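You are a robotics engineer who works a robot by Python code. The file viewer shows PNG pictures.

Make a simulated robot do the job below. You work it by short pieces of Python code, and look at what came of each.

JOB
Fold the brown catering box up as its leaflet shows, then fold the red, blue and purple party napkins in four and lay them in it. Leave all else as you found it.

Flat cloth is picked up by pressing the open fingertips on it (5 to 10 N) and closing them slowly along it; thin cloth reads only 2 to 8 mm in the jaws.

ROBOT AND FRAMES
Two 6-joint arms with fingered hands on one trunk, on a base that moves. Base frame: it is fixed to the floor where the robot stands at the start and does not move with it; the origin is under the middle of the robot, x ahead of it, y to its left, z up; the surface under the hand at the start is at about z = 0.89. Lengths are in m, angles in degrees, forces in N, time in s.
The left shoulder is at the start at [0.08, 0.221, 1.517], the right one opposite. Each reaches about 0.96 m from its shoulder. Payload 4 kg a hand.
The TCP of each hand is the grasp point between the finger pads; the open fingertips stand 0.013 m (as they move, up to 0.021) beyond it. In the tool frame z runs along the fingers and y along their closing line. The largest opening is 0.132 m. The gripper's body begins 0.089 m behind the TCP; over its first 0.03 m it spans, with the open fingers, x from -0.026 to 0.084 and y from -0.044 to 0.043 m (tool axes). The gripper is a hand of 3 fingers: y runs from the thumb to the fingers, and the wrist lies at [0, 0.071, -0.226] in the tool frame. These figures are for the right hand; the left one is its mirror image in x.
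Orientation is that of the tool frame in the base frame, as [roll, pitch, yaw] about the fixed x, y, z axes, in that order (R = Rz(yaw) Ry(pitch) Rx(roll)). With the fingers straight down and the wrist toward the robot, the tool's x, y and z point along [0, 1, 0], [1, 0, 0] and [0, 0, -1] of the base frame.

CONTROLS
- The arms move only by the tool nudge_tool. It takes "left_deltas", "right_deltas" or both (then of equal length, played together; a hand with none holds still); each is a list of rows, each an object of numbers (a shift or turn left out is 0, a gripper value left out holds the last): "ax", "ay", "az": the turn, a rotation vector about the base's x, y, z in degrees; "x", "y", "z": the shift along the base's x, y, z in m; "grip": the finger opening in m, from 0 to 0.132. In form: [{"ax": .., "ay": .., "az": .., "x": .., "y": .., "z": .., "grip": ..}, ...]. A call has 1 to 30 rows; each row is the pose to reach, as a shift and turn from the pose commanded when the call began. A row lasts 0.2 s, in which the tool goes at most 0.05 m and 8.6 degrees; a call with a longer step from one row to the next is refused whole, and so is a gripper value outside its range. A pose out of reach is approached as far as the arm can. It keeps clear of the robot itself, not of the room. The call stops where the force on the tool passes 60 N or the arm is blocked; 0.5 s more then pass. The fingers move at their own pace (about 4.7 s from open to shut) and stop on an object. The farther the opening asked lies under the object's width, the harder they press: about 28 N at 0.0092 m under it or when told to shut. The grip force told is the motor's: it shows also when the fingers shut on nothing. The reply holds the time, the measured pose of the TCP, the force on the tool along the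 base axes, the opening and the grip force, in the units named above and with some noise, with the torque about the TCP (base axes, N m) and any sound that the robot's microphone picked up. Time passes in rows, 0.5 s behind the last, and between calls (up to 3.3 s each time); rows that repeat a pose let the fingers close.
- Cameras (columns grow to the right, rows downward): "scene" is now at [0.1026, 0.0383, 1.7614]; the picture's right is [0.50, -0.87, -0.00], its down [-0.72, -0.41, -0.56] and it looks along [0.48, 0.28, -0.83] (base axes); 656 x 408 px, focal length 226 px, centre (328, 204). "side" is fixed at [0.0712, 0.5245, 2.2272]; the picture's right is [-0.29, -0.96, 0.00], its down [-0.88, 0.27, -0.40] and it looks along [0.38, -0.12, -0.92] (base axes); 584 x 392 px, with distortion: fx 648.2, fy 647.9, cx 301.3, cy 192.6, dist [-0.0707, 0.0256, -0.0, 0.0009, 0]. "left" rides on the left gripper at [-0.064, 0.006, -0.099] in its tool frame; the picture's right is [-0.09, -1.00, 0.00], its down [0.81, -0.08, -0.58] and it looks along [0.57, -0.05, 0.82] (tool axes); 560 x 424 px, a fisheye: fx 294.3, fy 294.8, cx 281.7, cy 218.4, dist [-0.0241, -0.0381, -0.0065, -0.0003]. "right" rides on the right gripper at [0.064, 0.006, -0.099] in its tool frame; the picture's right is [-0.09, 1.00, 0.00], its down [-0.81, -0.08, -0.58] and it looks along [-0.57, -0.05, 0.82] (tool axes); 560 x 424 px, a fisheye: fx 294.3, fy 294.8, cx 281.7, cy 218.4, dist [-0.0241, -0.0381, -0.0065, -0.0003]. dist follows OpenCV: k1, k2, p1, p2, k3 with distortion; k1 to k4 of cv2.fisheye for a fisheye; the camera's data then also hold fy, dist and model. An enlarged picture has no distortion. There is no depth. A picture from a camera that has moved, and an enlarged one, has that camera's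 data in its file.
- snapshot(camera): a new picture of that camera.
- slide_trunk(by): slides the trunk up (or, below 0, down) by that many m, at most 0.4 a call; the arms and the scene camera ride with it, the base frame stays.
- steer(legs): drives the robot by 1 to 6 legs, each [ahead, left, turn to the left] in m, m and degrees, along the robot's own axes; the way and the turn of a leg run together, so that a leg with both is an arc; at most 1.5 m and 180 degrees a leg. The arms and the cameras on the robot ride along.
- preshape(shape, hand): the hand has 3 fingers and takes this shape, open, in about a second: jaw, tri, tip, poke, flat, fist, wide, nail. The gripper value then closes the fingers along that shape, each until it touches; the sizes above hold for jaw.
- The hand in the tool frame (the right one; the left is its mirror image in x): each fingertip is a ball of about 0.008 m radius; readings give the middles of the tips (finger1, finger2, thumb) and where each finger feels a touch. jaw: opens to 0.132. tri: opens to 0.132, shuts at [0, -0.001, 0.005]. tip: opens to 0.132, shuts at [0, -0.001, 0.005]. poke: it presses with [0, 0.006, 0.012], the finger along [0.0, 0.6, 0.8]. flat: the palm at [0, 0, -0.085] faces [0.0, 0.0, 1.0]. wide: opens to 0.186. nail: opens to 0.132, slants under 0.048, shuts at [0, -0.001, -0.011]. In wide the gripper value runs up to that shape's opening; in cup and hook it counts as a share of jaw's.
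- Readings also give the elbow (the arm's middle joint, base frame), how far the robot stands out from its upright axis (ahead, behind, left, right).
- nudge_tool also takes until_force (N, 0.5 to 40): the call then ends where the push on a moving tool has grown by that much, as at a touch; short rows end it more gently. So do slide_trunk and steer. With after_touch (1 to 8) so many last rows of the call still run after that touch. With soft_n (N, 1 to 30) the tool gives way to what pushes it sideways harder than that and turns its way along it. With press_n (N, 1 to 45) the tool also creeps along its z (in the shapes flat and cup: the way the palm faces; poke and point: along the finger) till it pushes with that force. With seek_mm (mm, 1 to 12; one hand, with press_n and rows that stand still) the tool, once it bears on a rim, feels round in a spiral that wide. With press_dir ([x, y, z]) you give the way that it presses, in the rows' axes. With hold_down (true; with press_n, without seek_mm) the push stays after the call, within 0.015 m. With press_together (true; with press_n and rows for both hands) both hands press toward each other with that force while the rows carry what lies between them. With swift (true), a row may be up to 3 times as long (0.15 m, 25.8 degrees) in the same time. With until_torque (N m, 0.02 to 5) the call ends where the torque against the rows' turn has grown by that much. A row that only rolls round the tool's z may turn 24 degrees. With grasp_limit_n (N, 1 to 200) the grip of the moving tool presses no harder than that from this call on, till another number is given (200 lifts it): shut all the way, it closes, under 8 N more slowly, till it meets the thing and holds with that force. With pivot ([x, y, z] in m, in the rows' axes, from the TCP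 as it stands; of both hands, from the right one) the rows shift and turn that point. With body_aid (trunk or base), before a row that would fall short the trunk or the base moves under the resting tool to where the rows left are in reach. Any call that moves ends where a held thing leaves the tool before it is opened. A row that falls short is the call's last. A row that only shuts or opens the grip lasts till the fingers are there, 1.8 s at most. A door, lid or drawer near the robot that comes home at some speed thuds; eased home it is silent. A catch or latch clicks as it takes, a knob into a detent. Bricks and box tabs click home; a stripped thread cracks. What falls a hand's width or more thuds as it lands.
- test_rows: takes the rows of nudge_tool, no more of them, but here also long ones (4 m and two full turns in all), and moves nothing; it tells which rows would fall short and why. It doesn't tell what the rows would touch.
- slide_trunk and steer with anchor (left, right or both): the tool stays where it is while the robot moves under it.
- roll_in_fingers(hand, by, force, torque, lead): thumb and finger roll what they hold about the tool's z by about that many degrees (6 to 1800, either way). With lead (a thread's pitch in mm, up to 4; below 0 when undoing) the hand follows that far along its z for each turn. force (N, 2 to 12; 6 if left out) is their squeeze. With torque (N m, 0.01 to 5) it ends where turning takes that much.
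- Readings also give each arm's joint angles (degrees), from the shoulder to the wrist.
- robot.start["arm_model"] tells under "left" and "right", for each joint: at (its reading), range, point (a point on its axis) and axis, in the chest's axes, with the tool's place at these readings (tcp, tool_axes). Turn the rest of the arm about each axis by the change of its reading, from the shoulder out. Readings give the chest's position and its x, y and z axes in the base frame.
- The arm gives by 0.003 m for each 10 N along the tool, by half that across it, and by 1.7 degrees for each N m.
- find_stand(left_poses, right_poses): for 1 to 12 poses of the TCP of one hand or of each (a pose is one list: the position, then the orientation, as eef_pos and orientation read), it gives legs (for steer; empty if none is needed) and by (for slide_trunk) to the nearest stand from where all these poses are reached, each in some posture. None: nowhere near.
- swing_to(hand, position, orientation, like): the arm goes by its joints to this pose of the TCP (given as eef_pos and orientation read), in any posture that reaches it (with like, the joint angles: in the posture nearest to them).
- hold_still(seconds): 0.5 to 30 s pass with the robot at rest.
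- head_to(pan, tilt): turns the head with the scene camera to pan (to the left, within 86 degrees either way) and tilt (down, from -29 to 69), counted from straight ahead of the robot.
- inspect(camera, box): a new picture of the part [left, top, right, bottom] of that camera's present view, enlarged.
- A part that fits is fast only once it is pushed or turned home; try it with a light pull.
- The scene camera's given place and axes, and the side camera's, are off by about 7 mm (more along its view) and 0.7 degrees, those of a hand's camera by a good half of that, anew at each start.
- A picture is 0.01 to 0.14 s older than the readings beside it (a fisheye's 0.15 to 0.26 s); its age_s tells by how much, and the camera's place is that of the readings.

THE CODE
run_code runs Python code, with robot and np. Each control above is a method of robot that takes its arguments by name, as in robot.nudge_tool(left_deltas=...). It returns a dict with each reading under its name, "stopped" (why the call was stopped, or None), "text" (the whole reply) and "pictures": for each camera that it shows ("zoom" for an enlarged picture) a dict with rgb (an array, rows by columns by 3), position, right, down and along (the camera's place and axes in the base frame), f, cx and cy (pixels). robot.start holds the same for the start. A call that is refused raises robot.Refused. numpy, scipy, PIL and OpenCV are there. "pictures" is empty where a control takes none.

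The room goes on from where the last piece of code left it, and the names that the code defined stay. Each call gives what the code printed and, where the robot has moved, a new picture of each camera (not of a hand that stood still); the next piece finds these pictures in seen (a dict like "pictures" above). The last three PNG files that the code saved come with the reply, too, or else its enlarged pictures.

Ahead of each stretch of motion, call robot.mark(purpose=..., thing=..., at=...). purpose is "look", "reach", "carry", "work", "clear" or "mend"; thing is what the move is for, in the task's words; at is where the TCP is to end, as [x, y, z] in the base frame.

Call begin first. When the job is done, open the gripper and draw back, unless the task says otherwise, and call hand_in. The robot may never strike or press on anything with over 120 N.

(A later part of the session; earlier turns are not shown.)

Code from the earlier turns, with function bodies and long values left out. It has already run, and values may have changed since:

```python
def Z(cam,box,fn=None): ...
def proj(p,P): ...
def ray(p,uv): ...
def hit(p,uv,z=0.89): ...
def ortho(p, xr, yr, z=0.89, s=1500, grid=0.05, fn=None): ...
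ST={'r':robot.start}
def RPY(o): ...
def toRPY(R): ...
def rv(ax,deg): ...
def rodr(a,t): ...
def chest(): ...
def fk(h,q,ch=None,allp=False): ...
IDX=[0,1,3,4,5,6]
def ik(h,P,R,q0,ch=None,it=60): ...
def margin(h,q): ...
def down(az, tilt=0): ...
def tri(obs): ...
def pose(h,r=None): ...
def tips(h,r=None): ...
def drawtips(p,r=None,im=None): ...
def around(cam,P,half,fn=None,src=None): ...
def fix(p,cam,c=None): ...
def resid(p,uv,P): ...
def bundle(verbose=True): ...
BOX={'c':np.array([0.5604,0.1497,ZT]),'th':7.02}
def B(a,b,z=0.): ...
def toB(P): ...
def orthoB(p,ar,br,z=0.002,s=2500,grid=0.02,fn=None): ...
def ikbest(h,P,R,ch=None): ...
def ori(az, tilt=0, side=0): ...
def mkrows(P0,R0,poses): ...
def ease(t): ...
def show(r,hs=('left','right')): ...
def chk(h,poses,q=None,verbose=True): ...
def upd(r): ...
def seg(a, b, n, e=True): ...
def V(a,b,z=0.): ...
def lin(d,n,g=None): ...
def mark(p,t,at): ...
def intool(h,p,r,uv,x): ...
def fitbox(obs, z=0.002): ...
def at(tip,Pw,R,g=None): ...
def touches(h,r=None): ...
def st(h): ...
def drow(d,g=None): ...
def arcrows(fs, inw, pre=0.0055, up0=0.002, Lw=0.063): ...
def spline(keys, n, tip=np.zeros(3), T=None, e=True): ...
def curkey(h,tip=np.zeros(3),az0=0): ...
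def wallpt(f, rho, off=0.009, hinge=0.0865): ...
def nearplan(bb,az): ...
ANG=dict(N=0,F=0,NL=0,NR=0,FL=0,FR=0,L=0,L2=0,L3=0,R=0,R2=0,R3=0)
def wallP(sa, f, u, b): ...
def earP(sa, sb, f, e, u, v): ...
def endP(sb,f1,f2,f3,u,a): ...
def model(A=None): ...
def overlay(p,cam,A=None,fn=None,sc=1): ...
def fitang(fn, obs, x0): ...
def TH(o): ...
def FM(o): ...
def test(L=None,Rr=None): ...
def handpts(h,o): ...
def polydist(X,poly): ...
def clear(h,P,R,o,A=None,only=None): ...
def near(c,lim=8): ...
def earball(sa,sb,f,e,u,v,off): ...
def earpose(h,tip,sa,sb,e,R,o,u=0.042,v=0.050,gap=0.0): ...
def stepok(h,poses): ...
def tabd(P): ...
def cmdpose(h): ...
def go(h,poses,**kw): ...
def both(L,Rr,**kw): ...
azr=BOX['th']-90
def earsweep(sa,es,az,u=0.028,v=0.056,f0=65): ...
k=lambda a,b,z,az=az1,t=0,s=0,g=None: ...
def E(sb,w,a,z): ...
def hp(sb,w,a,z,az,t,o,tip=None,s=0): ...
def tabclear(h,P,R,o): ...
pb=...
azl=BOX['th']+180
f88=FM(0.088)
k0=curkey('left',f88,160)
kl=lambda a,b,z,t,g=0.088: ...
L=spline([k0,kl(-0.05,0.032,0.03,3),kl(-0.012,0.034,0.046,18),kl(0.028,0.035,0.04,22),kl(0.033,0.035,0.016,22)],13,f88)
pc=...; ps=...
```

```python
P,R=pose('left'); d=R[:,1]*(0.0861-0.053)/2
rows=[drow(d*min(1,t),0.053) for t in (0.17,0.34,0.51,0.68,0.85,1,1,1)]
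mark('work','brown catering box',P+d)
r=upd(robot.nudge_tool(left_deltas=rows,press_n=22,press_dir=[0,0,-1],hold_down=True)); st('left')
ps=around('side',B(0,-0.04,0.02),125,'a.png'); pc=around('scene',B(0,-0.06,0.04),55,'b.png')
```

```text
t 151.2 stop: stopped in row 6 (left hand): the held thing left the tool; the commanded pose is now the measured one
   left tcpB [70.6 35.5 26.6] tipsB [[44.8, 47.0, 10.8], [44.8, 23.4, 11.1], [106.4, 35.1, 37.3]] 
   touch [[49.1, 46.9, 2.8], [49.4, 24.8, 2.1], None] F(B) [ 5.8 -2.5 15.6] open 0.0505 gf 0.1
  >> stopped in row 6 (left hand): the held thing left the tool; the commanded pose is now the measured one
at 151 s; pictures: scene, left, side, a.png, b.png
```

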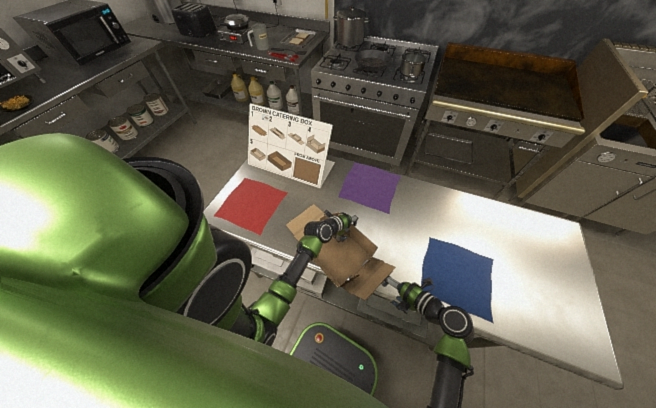

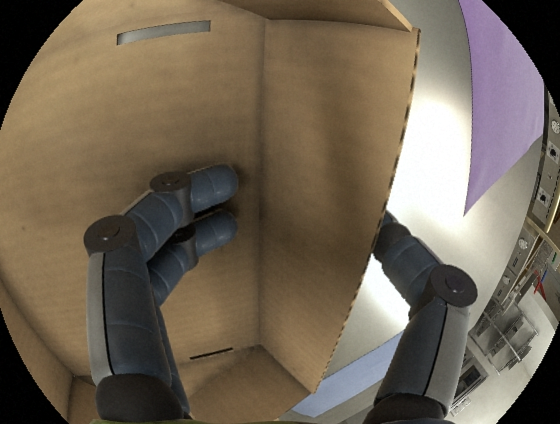

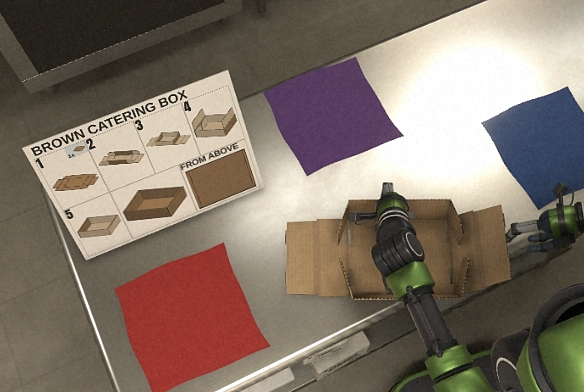

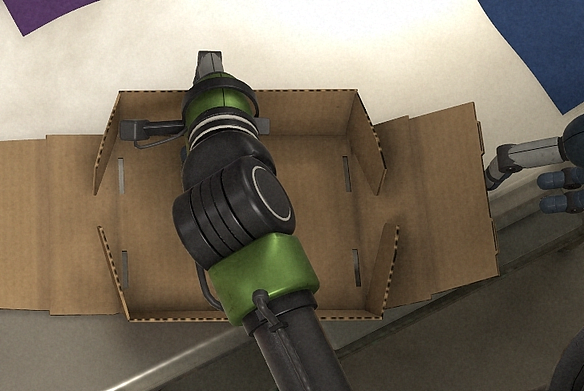

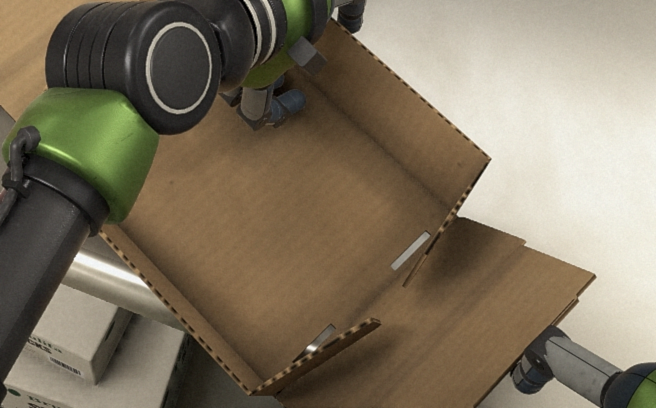

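```python
f_=fix(ps,'side')
fitbox([(f_,(346,173),(0.046,-0.107)),(f_,(357,268),(-0.046,-0.107)),(f_,(121,176),(0.046,0.107)),(f_,(124,268),(-0.046,0.107)),(f_,(46,135),(0.0875,0.1775)),(f_,(48,314),(-0.0875,0.1775))])
x=fitang(lambda x:[wallP(-1,x[0],.063,-.111),wallP(1,x[1],.063,-.111),wallP(-1,x[0],.063,.111),wallP(1,x[1],.063,.111)],[(pc,'scene',(251,393)),(pc,'scene',(490,159)),(ps,'side',(129,320)),(ps,'side',(119,90))],[75,75])
ANG['N'],ANG['F']=x
x=fitang(lambda x:[endP(-1,x[0],x[1],x[1],.064,.0875),endP(-1,x[0],x[1],x[1],.1315,.0807),endP(-1,x[0],x[1],x[1],.1315,-.0807),endP(-1,x[0],x[1],x[1],.1315,.0807)],[(pc,'scene',(523,239)),(pc,'scene',(595,276)),(ps,'side',(499,276)),(ps,'side',(474,102))],[45,2])
ANG['R'],ANG['R2'],ANG['R3']=x[0],x[1],x[1]
azl=BOX['th']+180; azr=BOX['th']-90
print(toB(tips('left')),toB(tips('right')),near(clear('right',*pose('right'),0.05),15),'center to edge',tabd(B(0,0)))
k0=curkey('left',np.zeros(3),160); t0=toB(k0[0])
Rl=ori(azl,13,0); Pe=B(-0.012,0.035,0.0155)-Rl@FM(0.132); te=toB(Pe); print(t0,te)
L=spline([k0,(B(t0[0]+0.001,t0[1],t0[2]+0.012),azl,21,0,0.132),(B(0.076,0.035,0.047),azl,17,0,0.132),(B(te[0]+0.002,0.035,te[2]+0.008),azl,13,0,0.132),(Pe,azl,13,0,0.132)],16,T=[0,3,9,14,16],e=False)
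for i,(P,R,g) in enumerate(L): print((1000*toB(P)).round(0),near(clear('left',P,R,min(0.132,0.05+0.0056*(i+1))),4))
```

```text
box [0.4243 0.188 ] -16.73293068515414 res mm [0.7 1.  0.9 1.1 0.4 1. ]
fit [70.1 69.3] res [1.1 0.5 1.5 0.7]
fit [46.1 -1.1] res [0.3 0.6 0.7 0.3]
[[0.0654 0.0423 0.0108]
 [0.0646 0.0187 0.0111]
 [0.1266 0.0283 0.0373]] [[ 0.023  -0.2777  0.0496]
 [-0.0013 -0.2756  0.0489]
 [ 0.0132 -0.2161  0.0776]] {'Ri': (1.5, 'th0.8')} center to edge 0.08525123652107694
[0.0908 0.0299 0.0266] [0.059 0.035 0.037]
[92. 30. 31.] {'base': (3.2, 'f10.0')}
[92. 30. 36.] {}
[92. 30. 39.] {}
[91. 30. 41.] {}
[89. 31. 43.] {}
[86. 32. 44.] {}
[83. 33. 46.] {}
[79. 34. 47.] {}
[76. 35. 47.] {}
[73. 35. 47.] {}
[69. 35. 47.] {}
[66. 35. 46.] {}
[63. 35. 46.] {}
[61. 35. 45.] {}
[60. 35. 42.] {}
[59. 35. 37.] {}
at 151 s; pictures: none, as the robot has not moved
```

```python
if stepok('left',L) and test(L):
    mark('mend','brown catering box',L[-1][0]); r=go('left',L); st('left')
    zf=toB(tips('left'))[:2,2].min()-0.011
    r=upd(robot.nudge_tool(left_deltas=lin([0,0,-zf-0.002],3)+[dict(z=-zf-0.002)]*2,press_n=25,press_dir=[0,0,-1],hold_down=True)); st('left')
    ps=around('side',B(0,-0.04,0.02),125,'a.png')
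```

```text
left max step [0.005 1.051] 16
t 154.9 stop: None
   left tcpB [56.4 35.1 31.7] tipsB [[-14.7, 47.2, 10.3], [-13.9, 22.9, 10.6], [129.6, 34.7, 44.4]] 
   touch [[-16.4, 48.4, 2.5], None, None] F(B) [ 0.7 -1.4  4.9] open 0.1317 gf 0.0
t 156.6 stop: None
   left tcpB [58.4 35.5 28.6] tipsB [[-14.1, 47.4, 9.1], [-13.7, 23.0, 9.8], [132.1, 35.3, 39.0]] 
   touch [[-18.2, 48.7, 2.6], [-19.3, 25.0, 2.6], None] F(B) [ 3.8 -1.9 23.3] open 0.1314 gf 0.0
at 157 s; pictures: scene, left, side, a.png
```

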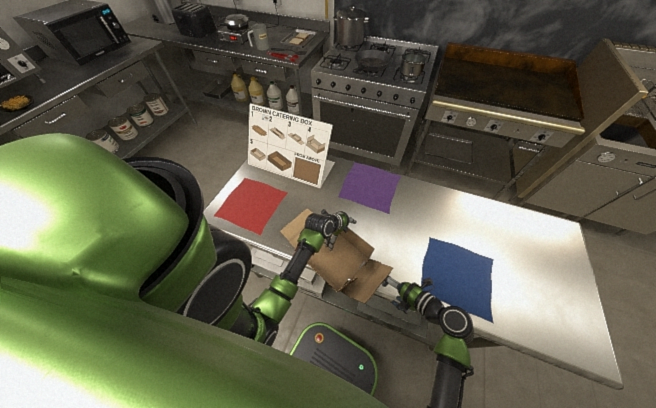

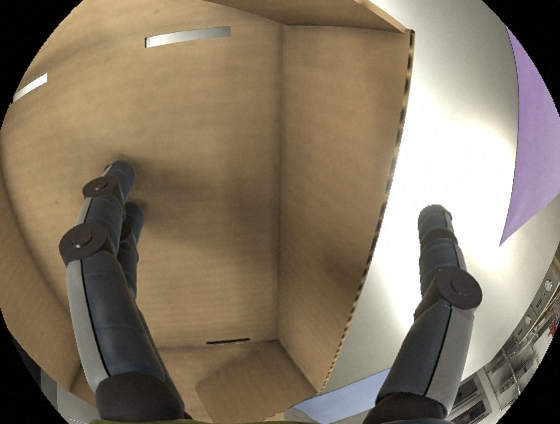

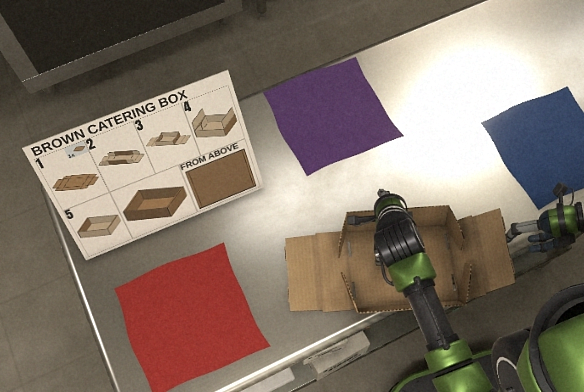

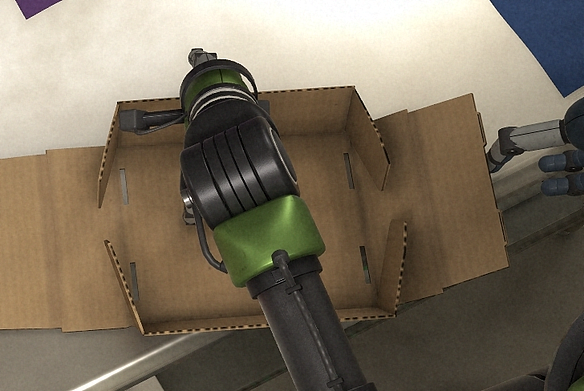

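```python
f_=fix(ps,'side')
fitbox([(f_,(349,170),(0.046,-0.107)),(f_,(365,264),(-0.046,-0.107)),(f_,(124,186),(0.046,0.107)),(f_,(133,280),(-0.046,0.107)),(f_,(45,150),(0.0875,0.1775)),(f_,(62,332),(-0.0875,0.1775))])
x=fitang(lambda x:[wallP(-1,x[0],.063,-.111),wallP(1,x[1],.063,-.111),wallP(-1,x[0],.063,.111),wallP(1,x[1],.063,.111)],[(ps,'side',(395,316)),(ps,'side',(352,86)),(ps,'side',(141,334)),(ps,'side',(117,102))],[75,75])
ANG['N'],ANG['F']=x
azl=BOX['th']+180; azr=BOX['th']-90
print(toB(tips('left')),toB(tips('right')),near(clear('left',*pose('left'),0.132),35))
for nm,p in dict(center=(0,0),NRbase=(-.0865,-.1135),MR=(0,-.11),FRbase=(.0865,-.1135),NLbase=(-.0865,.1135)).items(): print(nm,B(*p).round(3),round(1000*tabd(B(*p))))
for nm,w,z,t,o in [('a',-.1,.078,24,.05),('b',.003,.107,24,.05),('c',.045,.077,24,.05),('d',.04,.043,12,.04),('e',.016,.024,0,.01)]:
    P,R,g=hp(-1,w,0,z,azr,t,o); q,e=ik('right',P,R,ST['r']['right_joint angles']); print(nm,P.round(3),round(e,3),q[IDX].round(0),robot.test_rows(right_deltas=mkrows(*pose('right'),[(P,R,None)]))['text'].split('\n')[0][:110])
```

```text
box [0.4036 0.1922] -12.846305149800635 res mm [0.8 0.3 0.3 1.4 0.5 0.8]
fit [69.  69.5] res [1.  2.1 1.5 0.3]
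[[0.0103 0.0487 0.0091]
 [0.009  0.0243 0.0098]
 [0.1553 0.0267 0.039 ]] [[ 0.0249 -0.2784  0.0494]
 [ 0.0008 -0.2747  0.0487]
 [ 0.0192 -0.2162  0.0774]] {'base': (-0.4, 'f10.0'), 'F': (19.4, 'th1.8'), 'table': (1.6, 'f10.0')}
center [0.404 0.192 0.89 ] 65
NRbase [0.294 0.101 0.89 ] -57
MR [0.379 0.085 0.89 ] 25
FRbase [0.463 0.062 0.89 ] 104
NLbase [0.345 0.322 0.89 ] 26
a [ 0.349 -0.048  0.958] 0.0 [ -5. -22. 115.  62. -75. 101.] every row is in reach
b [0.372 0.053 0.987] 0.0 [-25. -14. 114.  54. -62. 118.] every row is in reach
c [0.381 0.094 0.957] 0.0 [-31. -10. 105.  53. -54. 118.] every row is in reach
d [0.381 0.092 0.931] 0.0 [-36.  -6. 101.  38. -58. 129.] every row is in reach
e [0.379 0.084 0.918] 0.0 [-39.  -1.  98.  26. -65. 138.] every row is in reach
at 157 s; pictures: scene, side
```

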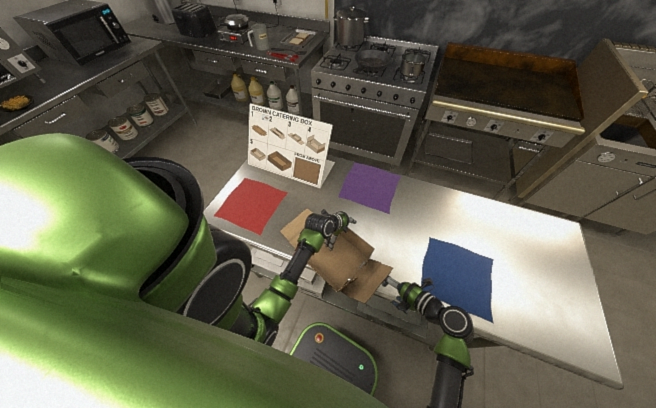

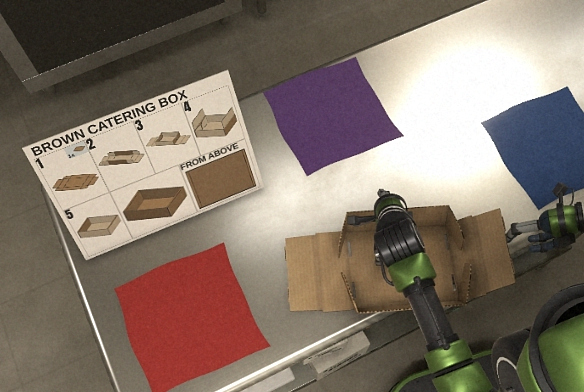

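```python
rows=[drow(np.array([0,0,-0.0056*min(1,i/10)]),0.078) for i in range(1,14)]
mark('work','brown catering box',pose('left')[0]-[0,0,0.0056])
r=upd(robot.nudge_tool(left_deltas=rows,press_n=25,press_dir=[0,0,-1],hold_down=True)); st('left'); print([k for k in r if 'still' in k])
ps=around('side',B(0,-0.04,0.02),125,'a.png'); pc=around('scene',B(0,-0.06,0.04),55,'b.png')
```

```text
t 160.3 stop: None
   left tcpB [79.2 31.7 21.1] tipsB [[51.2, 45.6, 11.1], [47.3, 22.1, 11.3], [107.8, 29.1, 23.2]] 
   touch [[54.9, 45.4, 1.8], [49.9, 23.0, 3.1], [100.1, 30.3, 24.8]] F(B) [-4.  -2.6 25.7] open 0.0452 gf 0.9
['left_still pressing with']
at 160 s; pictures: scene, left, side, a.png, b.png
```

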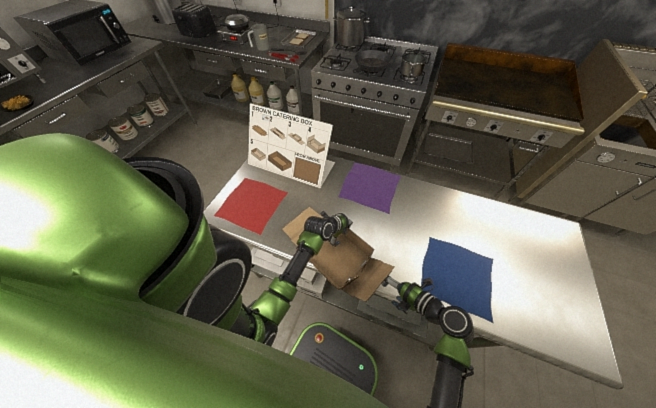

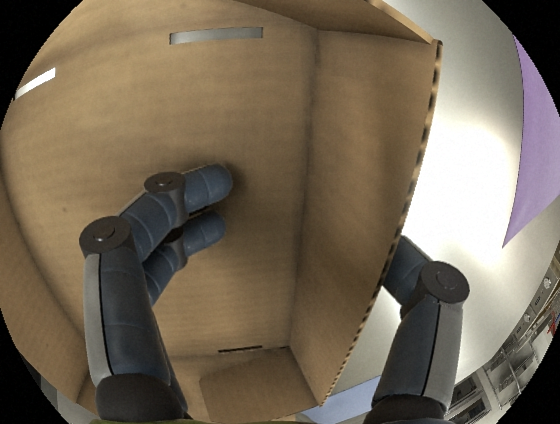

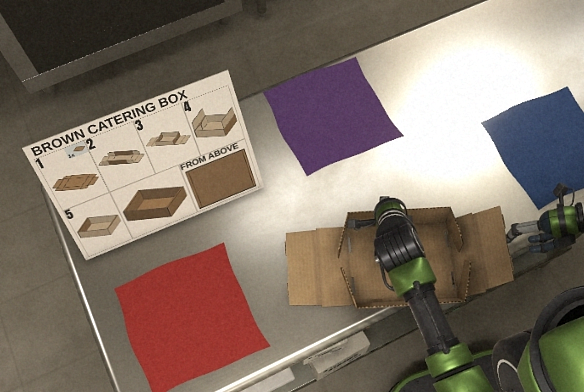

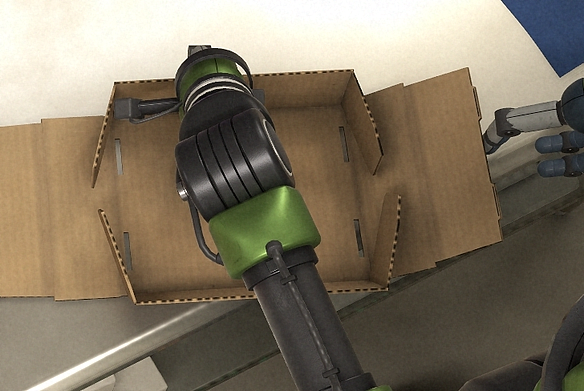

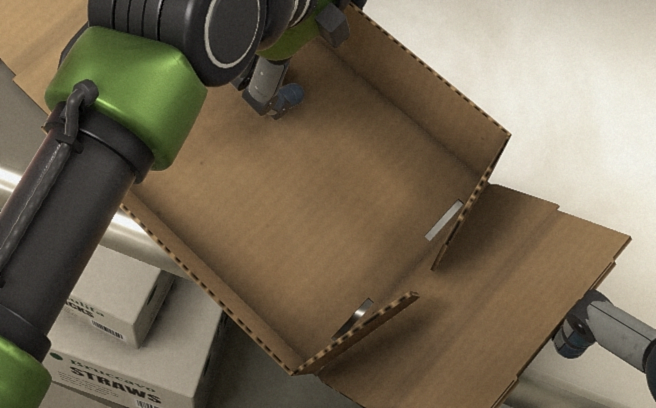

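```python
mark('work','brown catering box',pose('left')[0])
r=upd(robot.nudge_tool(left_deltas=[dict(x=0.0,grip=0.033)]*4,press_n=20,press_dir=[0,0,-1],hold_down=True,grasp_limit_n=6)); st('left'); print([k for k in r if 'still' in k])
ps=around('side',B(0,-0.04,0.02),125,'a.png'); pc=around('scene',B(0,-0.06,0.04),55,'b.png')
```

```text
t 161.8 stop: None
   left tcpB [80.8 31.6 21. ] tipsB [[57.0, 45.7, 11.2], [54.7, 21.6, 12.0], [105.2, 29.9, 22.1]] 
   touch [[60.1, 43.8, 3.0], [57.4, 20.7, 2.5], [98.3, 30.4, 23.3]] F(B) [-0.2 -1.3 18.7] open 0.0371 gf 5.6
['left_still pressing with']
at 162 s; pictures: scene, left, side, a.png, b.png
```

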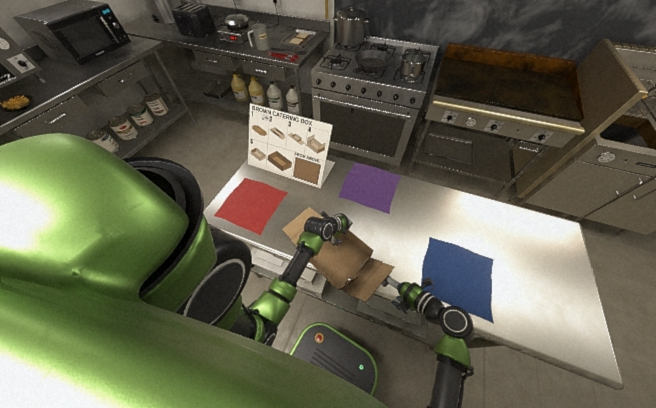

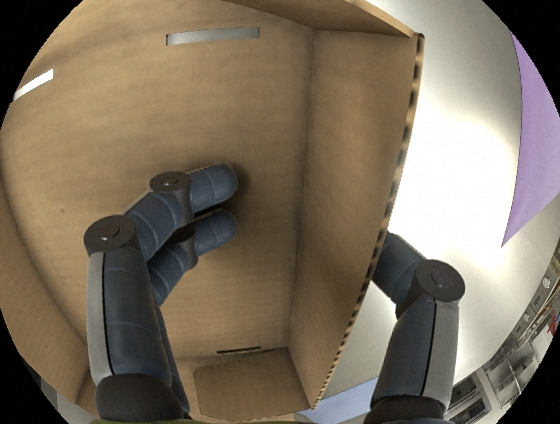

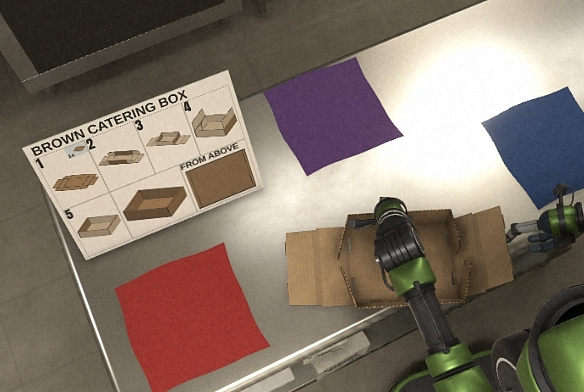

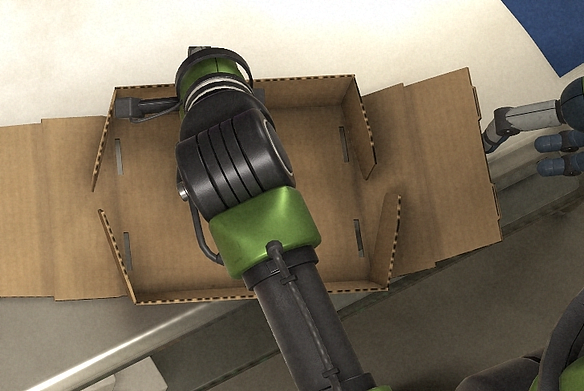

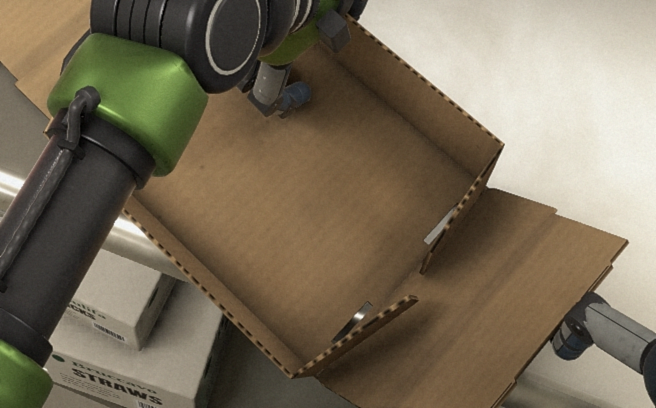

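```python
f_=fix(ps,'side')
fitbox([(f_,(344,144),(0.046,-0.107)),(f_,(358,238),(-0.046,-0.107)),(f_,(119,157),(0.046,0.107)),(f_,(127,251),(-0.046,0.107)),(f_,(41,119),(0.0875,0.1775)),(f_,(55,300),(-0.0875,0.1775))])
x=fitang(lambda x:[wallP(-1,x[0],.063,-.111),wallP(1,x[1],.063,-.111),wallP(-1,x[0],.063,.111),wallP(1,x[1],.063,.111),wallP(1,x[1],.063,-.111)],[(ps,'side',(388,289)),(ps,'side',(354,75)),(ps,'side',(134,302)),(ps,'side',(114,88)),(pc,'scene',(503,145))],[75,75])
ANG['N'],ANG['F']=x
x=fitang(lambda x:[endP(-1,x[0],x[1],x[1],.064,.0875),endP(-1,x[0],x[1],x[1],.1315,.0807),endP(-1,x[0],x[1],x[1],.1315,-.0807),endP(-1,x[0],x[1],x[1],.1315,.0807)],[(pc,'scene',(555,208)),(pc,'scene',(627,241)),(ps,'side',(501,241)),(ps,'side',(468,68))],[45,2])
ANG['R'],ANG['R2'],ANG['R3']=x[0],x[1],x[1]
azl=BOX['th']+180; azr=BOX['th']-90
print(toB(tips('left')),toB(tips('right')),near(clear('right',*pose('right'),0.05),15),tabd(B(0,0)))
overlay(ps,'side',fn='a.png',sc=2);
```

```text
box [0.4111 0.1901] -13.806839510726142 res mm [0.3 0.5 0.6 0.5 0.4 0.6]
fit [69.9 85.6] res [0.9 0.6 0.9 0.7 0.6]
fit [46.  -0.1] res [0.5 0.5 0.9 1. ]
[[0.0484 0.0469 0.0112]
 [0.0466 0.0228 0.012 ]
 [0.0969 0.0319 0.0221]] [[ 0.0213 -0.2774  0.05  ]
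 [-0.0028 -0.2741  0.0493]
 [ 0.0146 -0.2154  0.078 ]] {'Ri': (2.1, 'th1.0')} 0.07251527645890121
at 162 s; pictures: a.png
```

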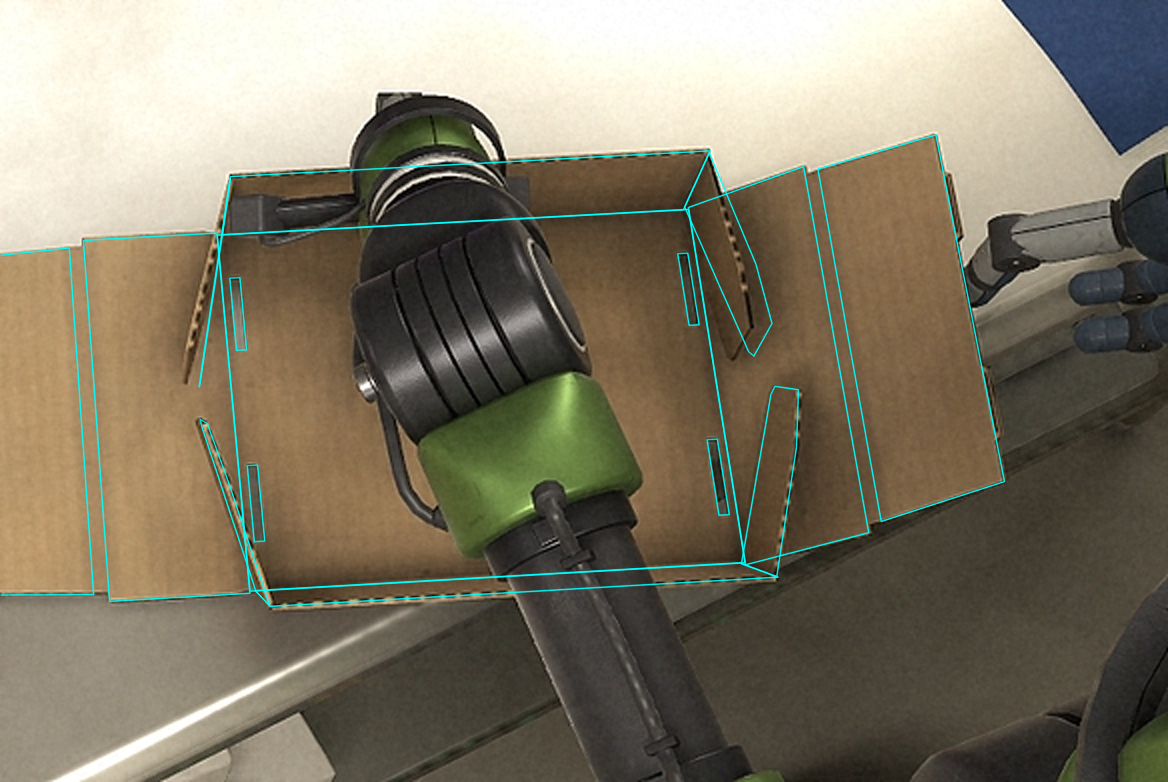

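```python
pb=[hp(-1,w,0.015,z,azr,24,0.05) for w,z in [(-.090,.083),(-.074,.092),(-.055,.101),(-.034,.108),(-.014,.113),(.003,.114),(.016,.113),(.026,.109),(.034,.104),(.038,.100)]]
pb=[(P,R,None) for P,R,g in pb]
if stepok('right',pb) and test(None,pb):
    mark('work','brown catering box',pb[-1][0]); r=go('right',pb); st('right'); st('left')
    ps=around('side',B(0,-0.04,0.02),125,'a.png'); pc=around('scene',B(0,-0.08,0.05),48,'b.png')
```

```text
right max step [0.022 5.102] 10
t 164.4 stop: None
   right tcpB [  15.4 -108.3   91. ] tipsB [[27.6, -136.5, 73.8], [3.3, -135.4, 73.0], [15.9, -74.0, 102.1]] 
   touch [None, None, [16.1, -65.4, 94.0]] F(B) [ 0.3 -2.9  1.9] open 0.051 gf 0.0
t 164.4 stop: None
   left tcpB [72.6 33.4 19.8] tipsB [[50.8, 46.0, 11.0], [47.6, 22.5, 11.3], [95.2, 31.8, 21.9]] 
   touch [[54.1, 45.8, 2.2], [51.6, 22.9, 2.9], [88.7, 33.1, 21.9]] F(B) [ 0.3 -2.  18.9] open 0.0357 gf 6.4
at 164 s; pictures: scene, right, side, a.png, b.png
```

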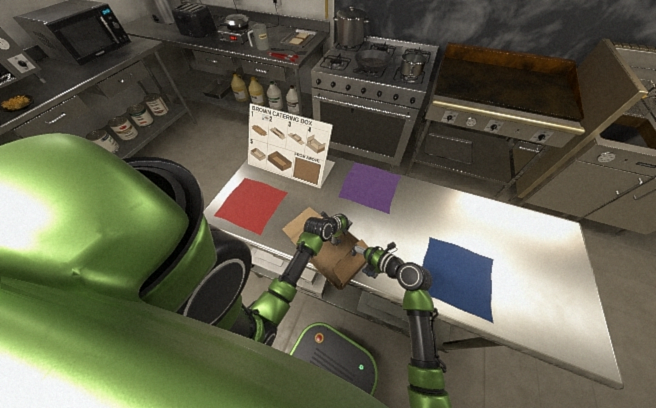

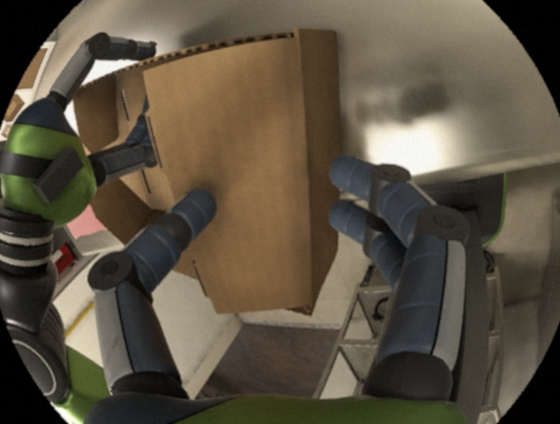

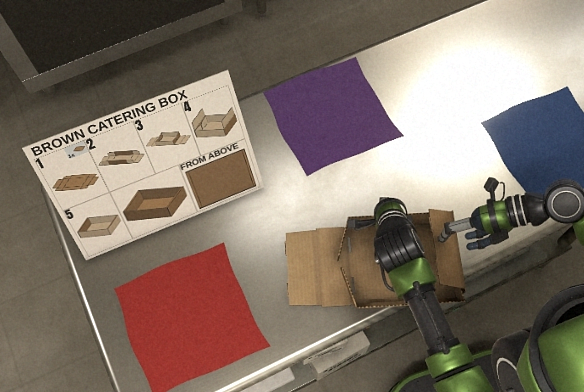

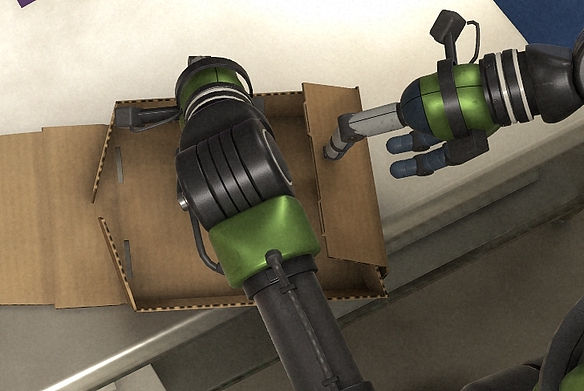

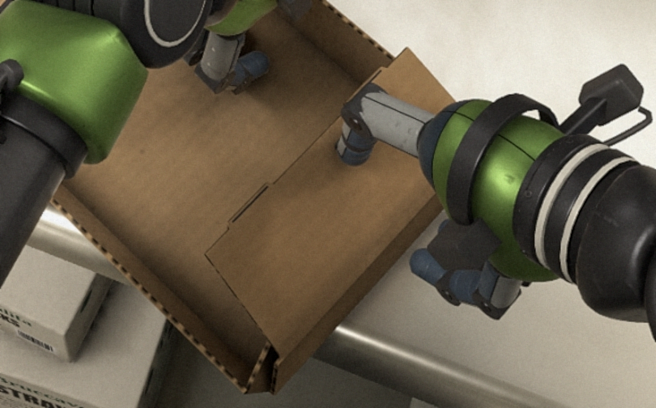

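```python
x=fitang(lambda x:[endP(-1,*x,.064,-.0875),endP(-1,*x,.1315,.0807),endP(-1,*x,.1315,-.0807),endP(-1,*x,.1315,.0807),endP(-1,*x,.1315,-.0807),endP(-1,*x,.064,.0875)],[(pc,'scene',(276,359)),(pc,'scene',(407,47)),(pc,'scene',(206,254)),(ps,'side',(303,83)),(ps,'side',(328,258)),(ps,'side',(359,87))],[90,40,20])
ANG['R'],ANG['R2'],ANG['R3']=x
x=fitang(lambda x:[wallP(-1,x[0],.063,-.111),wallP(-1,x[0],.063,.111),wallP(1,x[1],.063,.111)],[(pc,'scene',(246,392)),(ps,'side',(135,310)),(ps,'side',(115,101))],[75,85])
ANG['N'],ANG['F']=x
overlay(pc,'scene',fn='a.png',sc=2); Z('left',[140,280,360,424],'b.png')
```

```text
fit [90.9 40.  20.6] res [2.4 0.6 0.9 0.4 1.  1.8]
fit [70.5 89.9] res [0.9 0.1 0.7]
at 164 s; pictures: a.png, b.png
```

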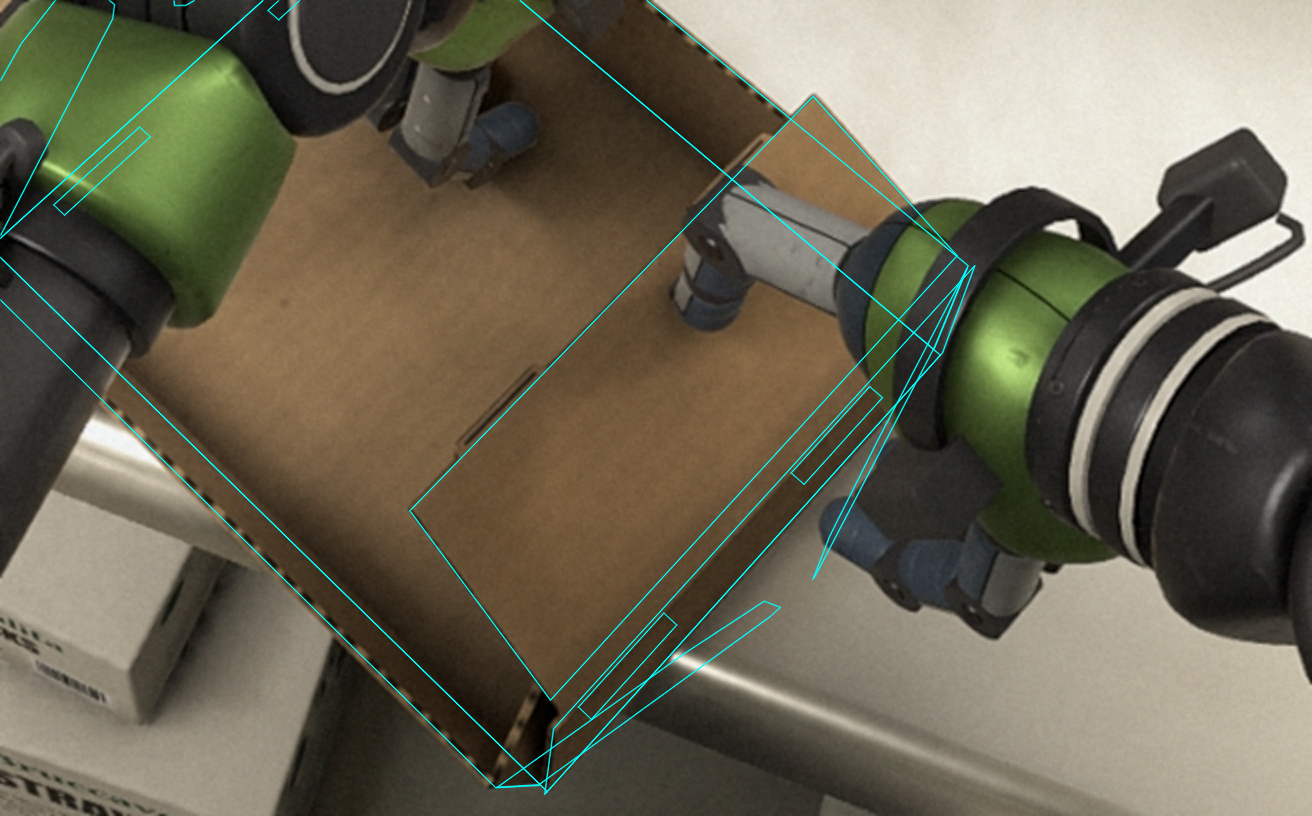

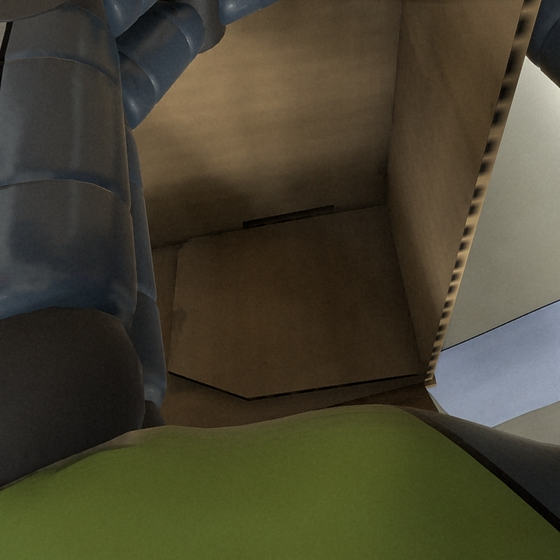

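```python
def fp(sb,wf,zf,a,az,t,o):
    R=ori(az,t,0); return (E(sb,wf,a,zf)-R@FM(o),R,o)
p1=[hp(-1,w,0.012,z,azr,t,0.051) for w,z,t in [(.043,.095,25),(.047,.087,27),(.050,.079,28),(.052,.072,25)]]
p1=[(P,R,None) for P,R,g in p1]
p2=[]
for o,zt,t in [(.046,.061,18),(.040,.052,11),(.035,.045,5),(.029,.040,1),(.023,.036,-2),(.018,.034,-4),(.012,.033,-5),(.009,.032,-5),(.009,.032,-5),(.009,.032,-5)]:
    P,R,g=fp(-1,-.0095,zt-(o+.0168)*np.sin(np.radians(t)),0.008,azr,t,o); p2.append((P,R,0.0))
    print((1000*toB(P+R@TH(o))).round(0),(1000*toB(P+R@FM(o))).round(0))
if stepok('right',p1+p2) and test(None,p1+p2):
    mark('work','brown catering box',p2[-1][0]); r=go('right',p1+p2,grasp_limit_n=22); st('right'); st('left'); print([k for k in r if k not in robot.start])
    ps=around('side',B(0,-0.04,0.02),125,'a.png'); pc=around('scene',B(0,-0.08,0.03),48,'b.png'); Z('left',[140,280,360,424],'c.png')
```

```text
[  8. -64.  62.] [   8. -123.   42.]
[  8. -67.  53.] [   8. -123.   41.]
[  8. -71.  46.] [   8. -123.   40.]
[  8. -77.  41.] [   8. -123.   39.]
[  8. -83.  37.] [   8. -123.   37.]
[  8. -88.  35.] [   8. -123.   36.]
[  8. -94.  34.] [   8. -123.   36.]
[  8. -97.  33.] [   8. -123.   34.]
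[  8. -97.  33.] [   8. -123.   34.]
[  8. -97.  33.] [   8. -123.   34.]
right max step [0.01 7.  ] 14
t 167.9 stop: None
   right tcpB [  9.1 -95.5  63.4] tipsB [[21.7, -120.2, 59.8], [-2.0, -120.3, 59.4], [8.8, -58.4, 62.6]] 
   touch [[21.0, -115.5, 58.5], [-2.9, -115.8, 58.0], [6.4, -56.6, 53.1]] F(B) [-0.  12.3 47.3] open 0.0473 gf 21.3
t 167.9 stop: None
   left tcpB [71.9 33.4 19.5] tipsB [[50.8, 46.5, 11.3], [48.4, 23.0, 11.2], [95.7, 32.9, 21.3]] 
   touch [[54.0, 45.2, 3.0], [51.2, 22.0, 2.9], [87.7, 32.8, 21.3]] F(B) [ 2.6 -2.2 19.3] open 0.0354 gf 5.6
['left_mean force', 'left_still pressing with', 'left_touch', 'right_mean force', 'right_touch', "right joints allow a turn about the tool's z of"]
at 168 s; pictures: scene, right, side, a.png, b.png, c.png
```

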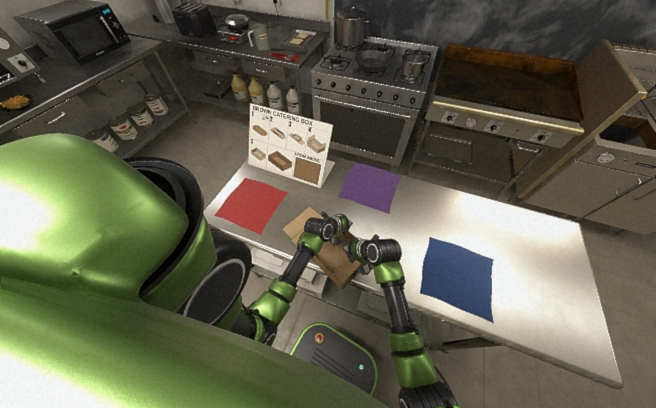

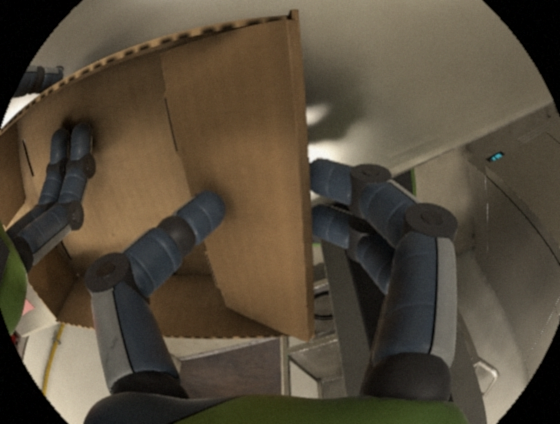

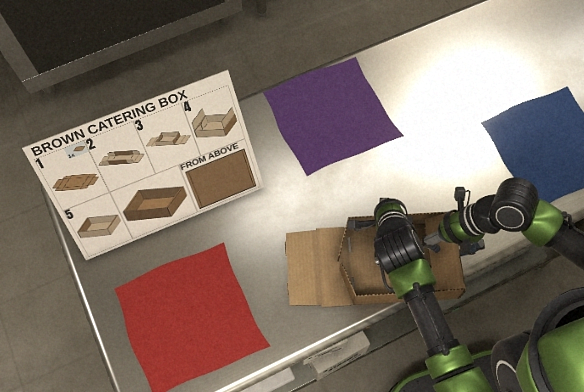

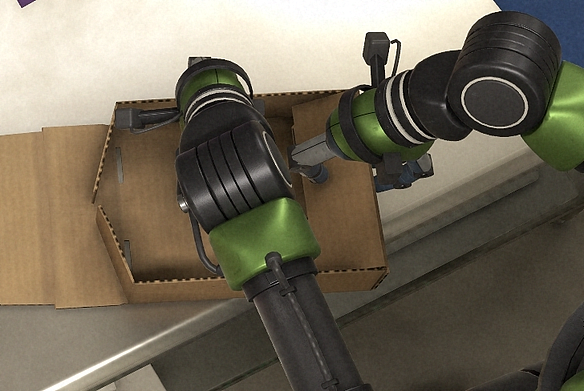

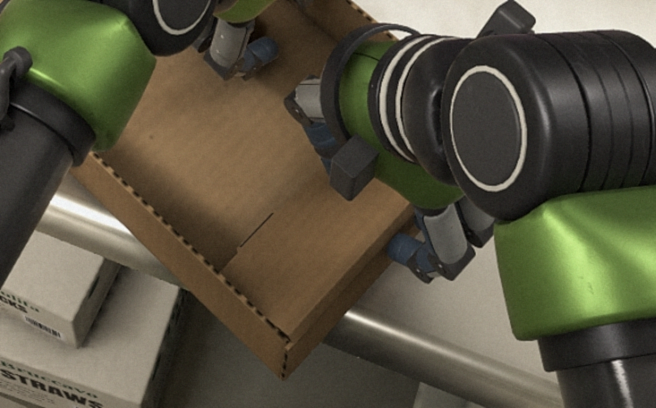

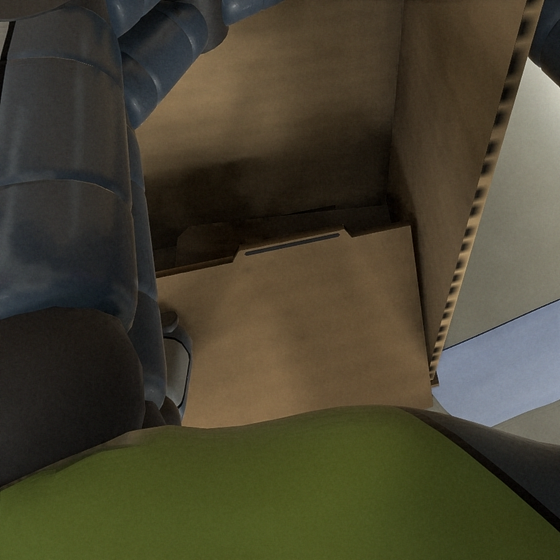

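```python
x=fitang(lambda x:[wallP(-1,x[0],.063,-.111),wallP(-1,x[0],.063,.111),wallP(1,x[1],.063,.111)],[(pc,'scene',(288,343)),(ps,'side',(133,282)),(ps,'side',(115,101))],[75,85])
ANG['N'],ANG['F']=x
pr=seen['right']
x=fitang(lambda x:[endP(-1,*x,.1315,.0807),endP(-1,*x,.1315,-.0807),endP(-1,*x,.064,.0875),endP(-1,*x,.1315,-.0807),endP(-1,*x,.064,-.0875)],[(pr,'right',(161,54)),(pr,'right',(226,304)),(pr,'right',(298,11)),(pc,'scene',(222,268)),(pc,'scene',(291,340))],[90,70,30])
ANG['R'],ANG['R2'],ANG['R3']=x
print(r['right_moment'],r['right_mean force'],r['right_fingertips'])
Z('left',[40,300,300,424],'a.png'); Z('right',[130,170,350,370],'b.png'); around('scene',B(-0.06,-0.09,0.04),18,'c.png')
```

```text
fit [92.1 89.9] res [0.4 0.5 0.7]
fit [89.9 42.3 78.5] res [1.1 1.7 2.3 6.5 5.2]
[2.1, -0.23, -0.01] [2.67, 12.74, 48.89] [[0.0125, 0.0247, 0.0036], [-0.0112, 0.0248, 0.0037], [-0.0004, -0.0371, 0.0011]]
at 168 s; pictures: a.png, b.png, c.png
```

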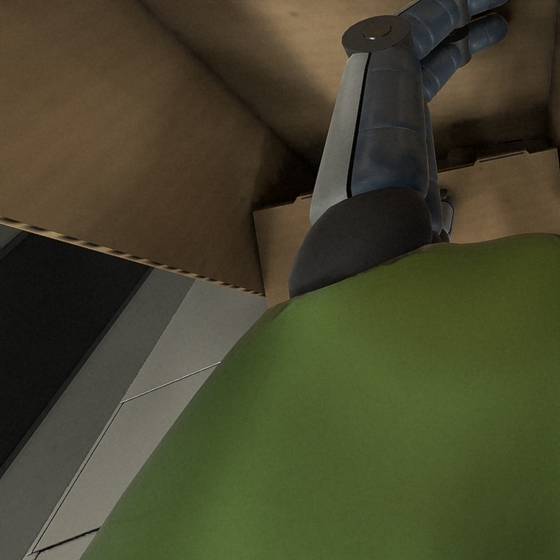

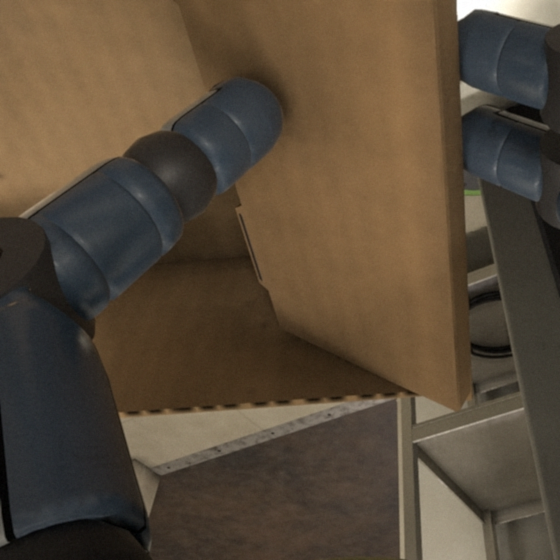

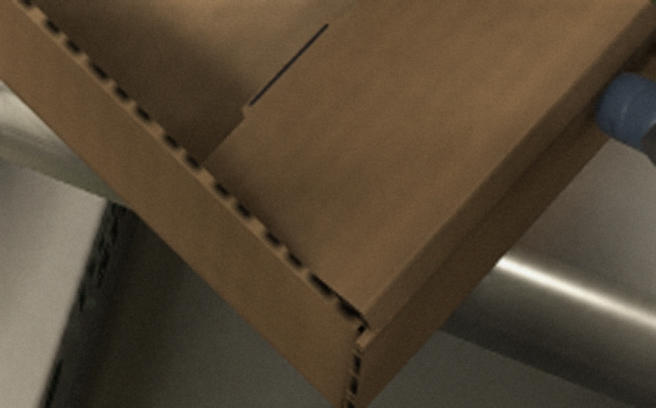

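```python
def goc(h,cmd,poses,**kw):
    return upd(robot.nudge_tool(**{h+'_deltas':mkrows(cmd[0],cmd[1],poses)},**kw))
cmd=p2[-1]
p3=[]
for w,z,t in [(.044,.043,-2),(.049,.053,3),(.052,.062,8),(.053,.069,12),(.053,.074,15),(.053,.076,16)]:
    P,R,g=hp(-1,w,0.008,z,azr,t,0.051); p3.append((P,R,0.051))
mark('mend','brown catering box',p3[-1][0]); r=goc('right',cmd,p3); st('right'); st('left')
ps=around('side',B(0,-0.04,0.02),125); pc=around('scene',B(0,-0.08,0.03),48,'a.png'); pl=Z('left',[40,260,360,424],'b.png'); Z('right',[130,170,350,370],'c.png')
```

```text
t 170.2 stop: None
   right tcpB [  8.  -94.6  69.9] tipsB [[19.0, -122.2, 57.2], [-3.6, -122.2, 57.6], [9.1, -67.1, 74.7]] 
   touch [[19.0, -115.4, 57.1], [-3.4, -114.8, 57.4], [5.1, -63.8, 65.6]] F(B) [ 0.2 -2.5 -0.6] open 0.0415 gf 2.3
t 170.2 stop: None
   left tcpB [72.6 33.3 19.4] tipsB [[51.5, 46.5, 11.4], [49.1, 23.0, 11.2], [94.8, 32.1, 21.3]] 
   touch [[55.0, 45.2, 3.1], [52.5, 22.3, 3.3], [87.0, 32.5, 20.4]] F(B) [-0.3 -2.1 20.8] open 0.0354 gf 6.0
at 170 s; pictures: scene, right, side, a.png, b.png, c.png
```

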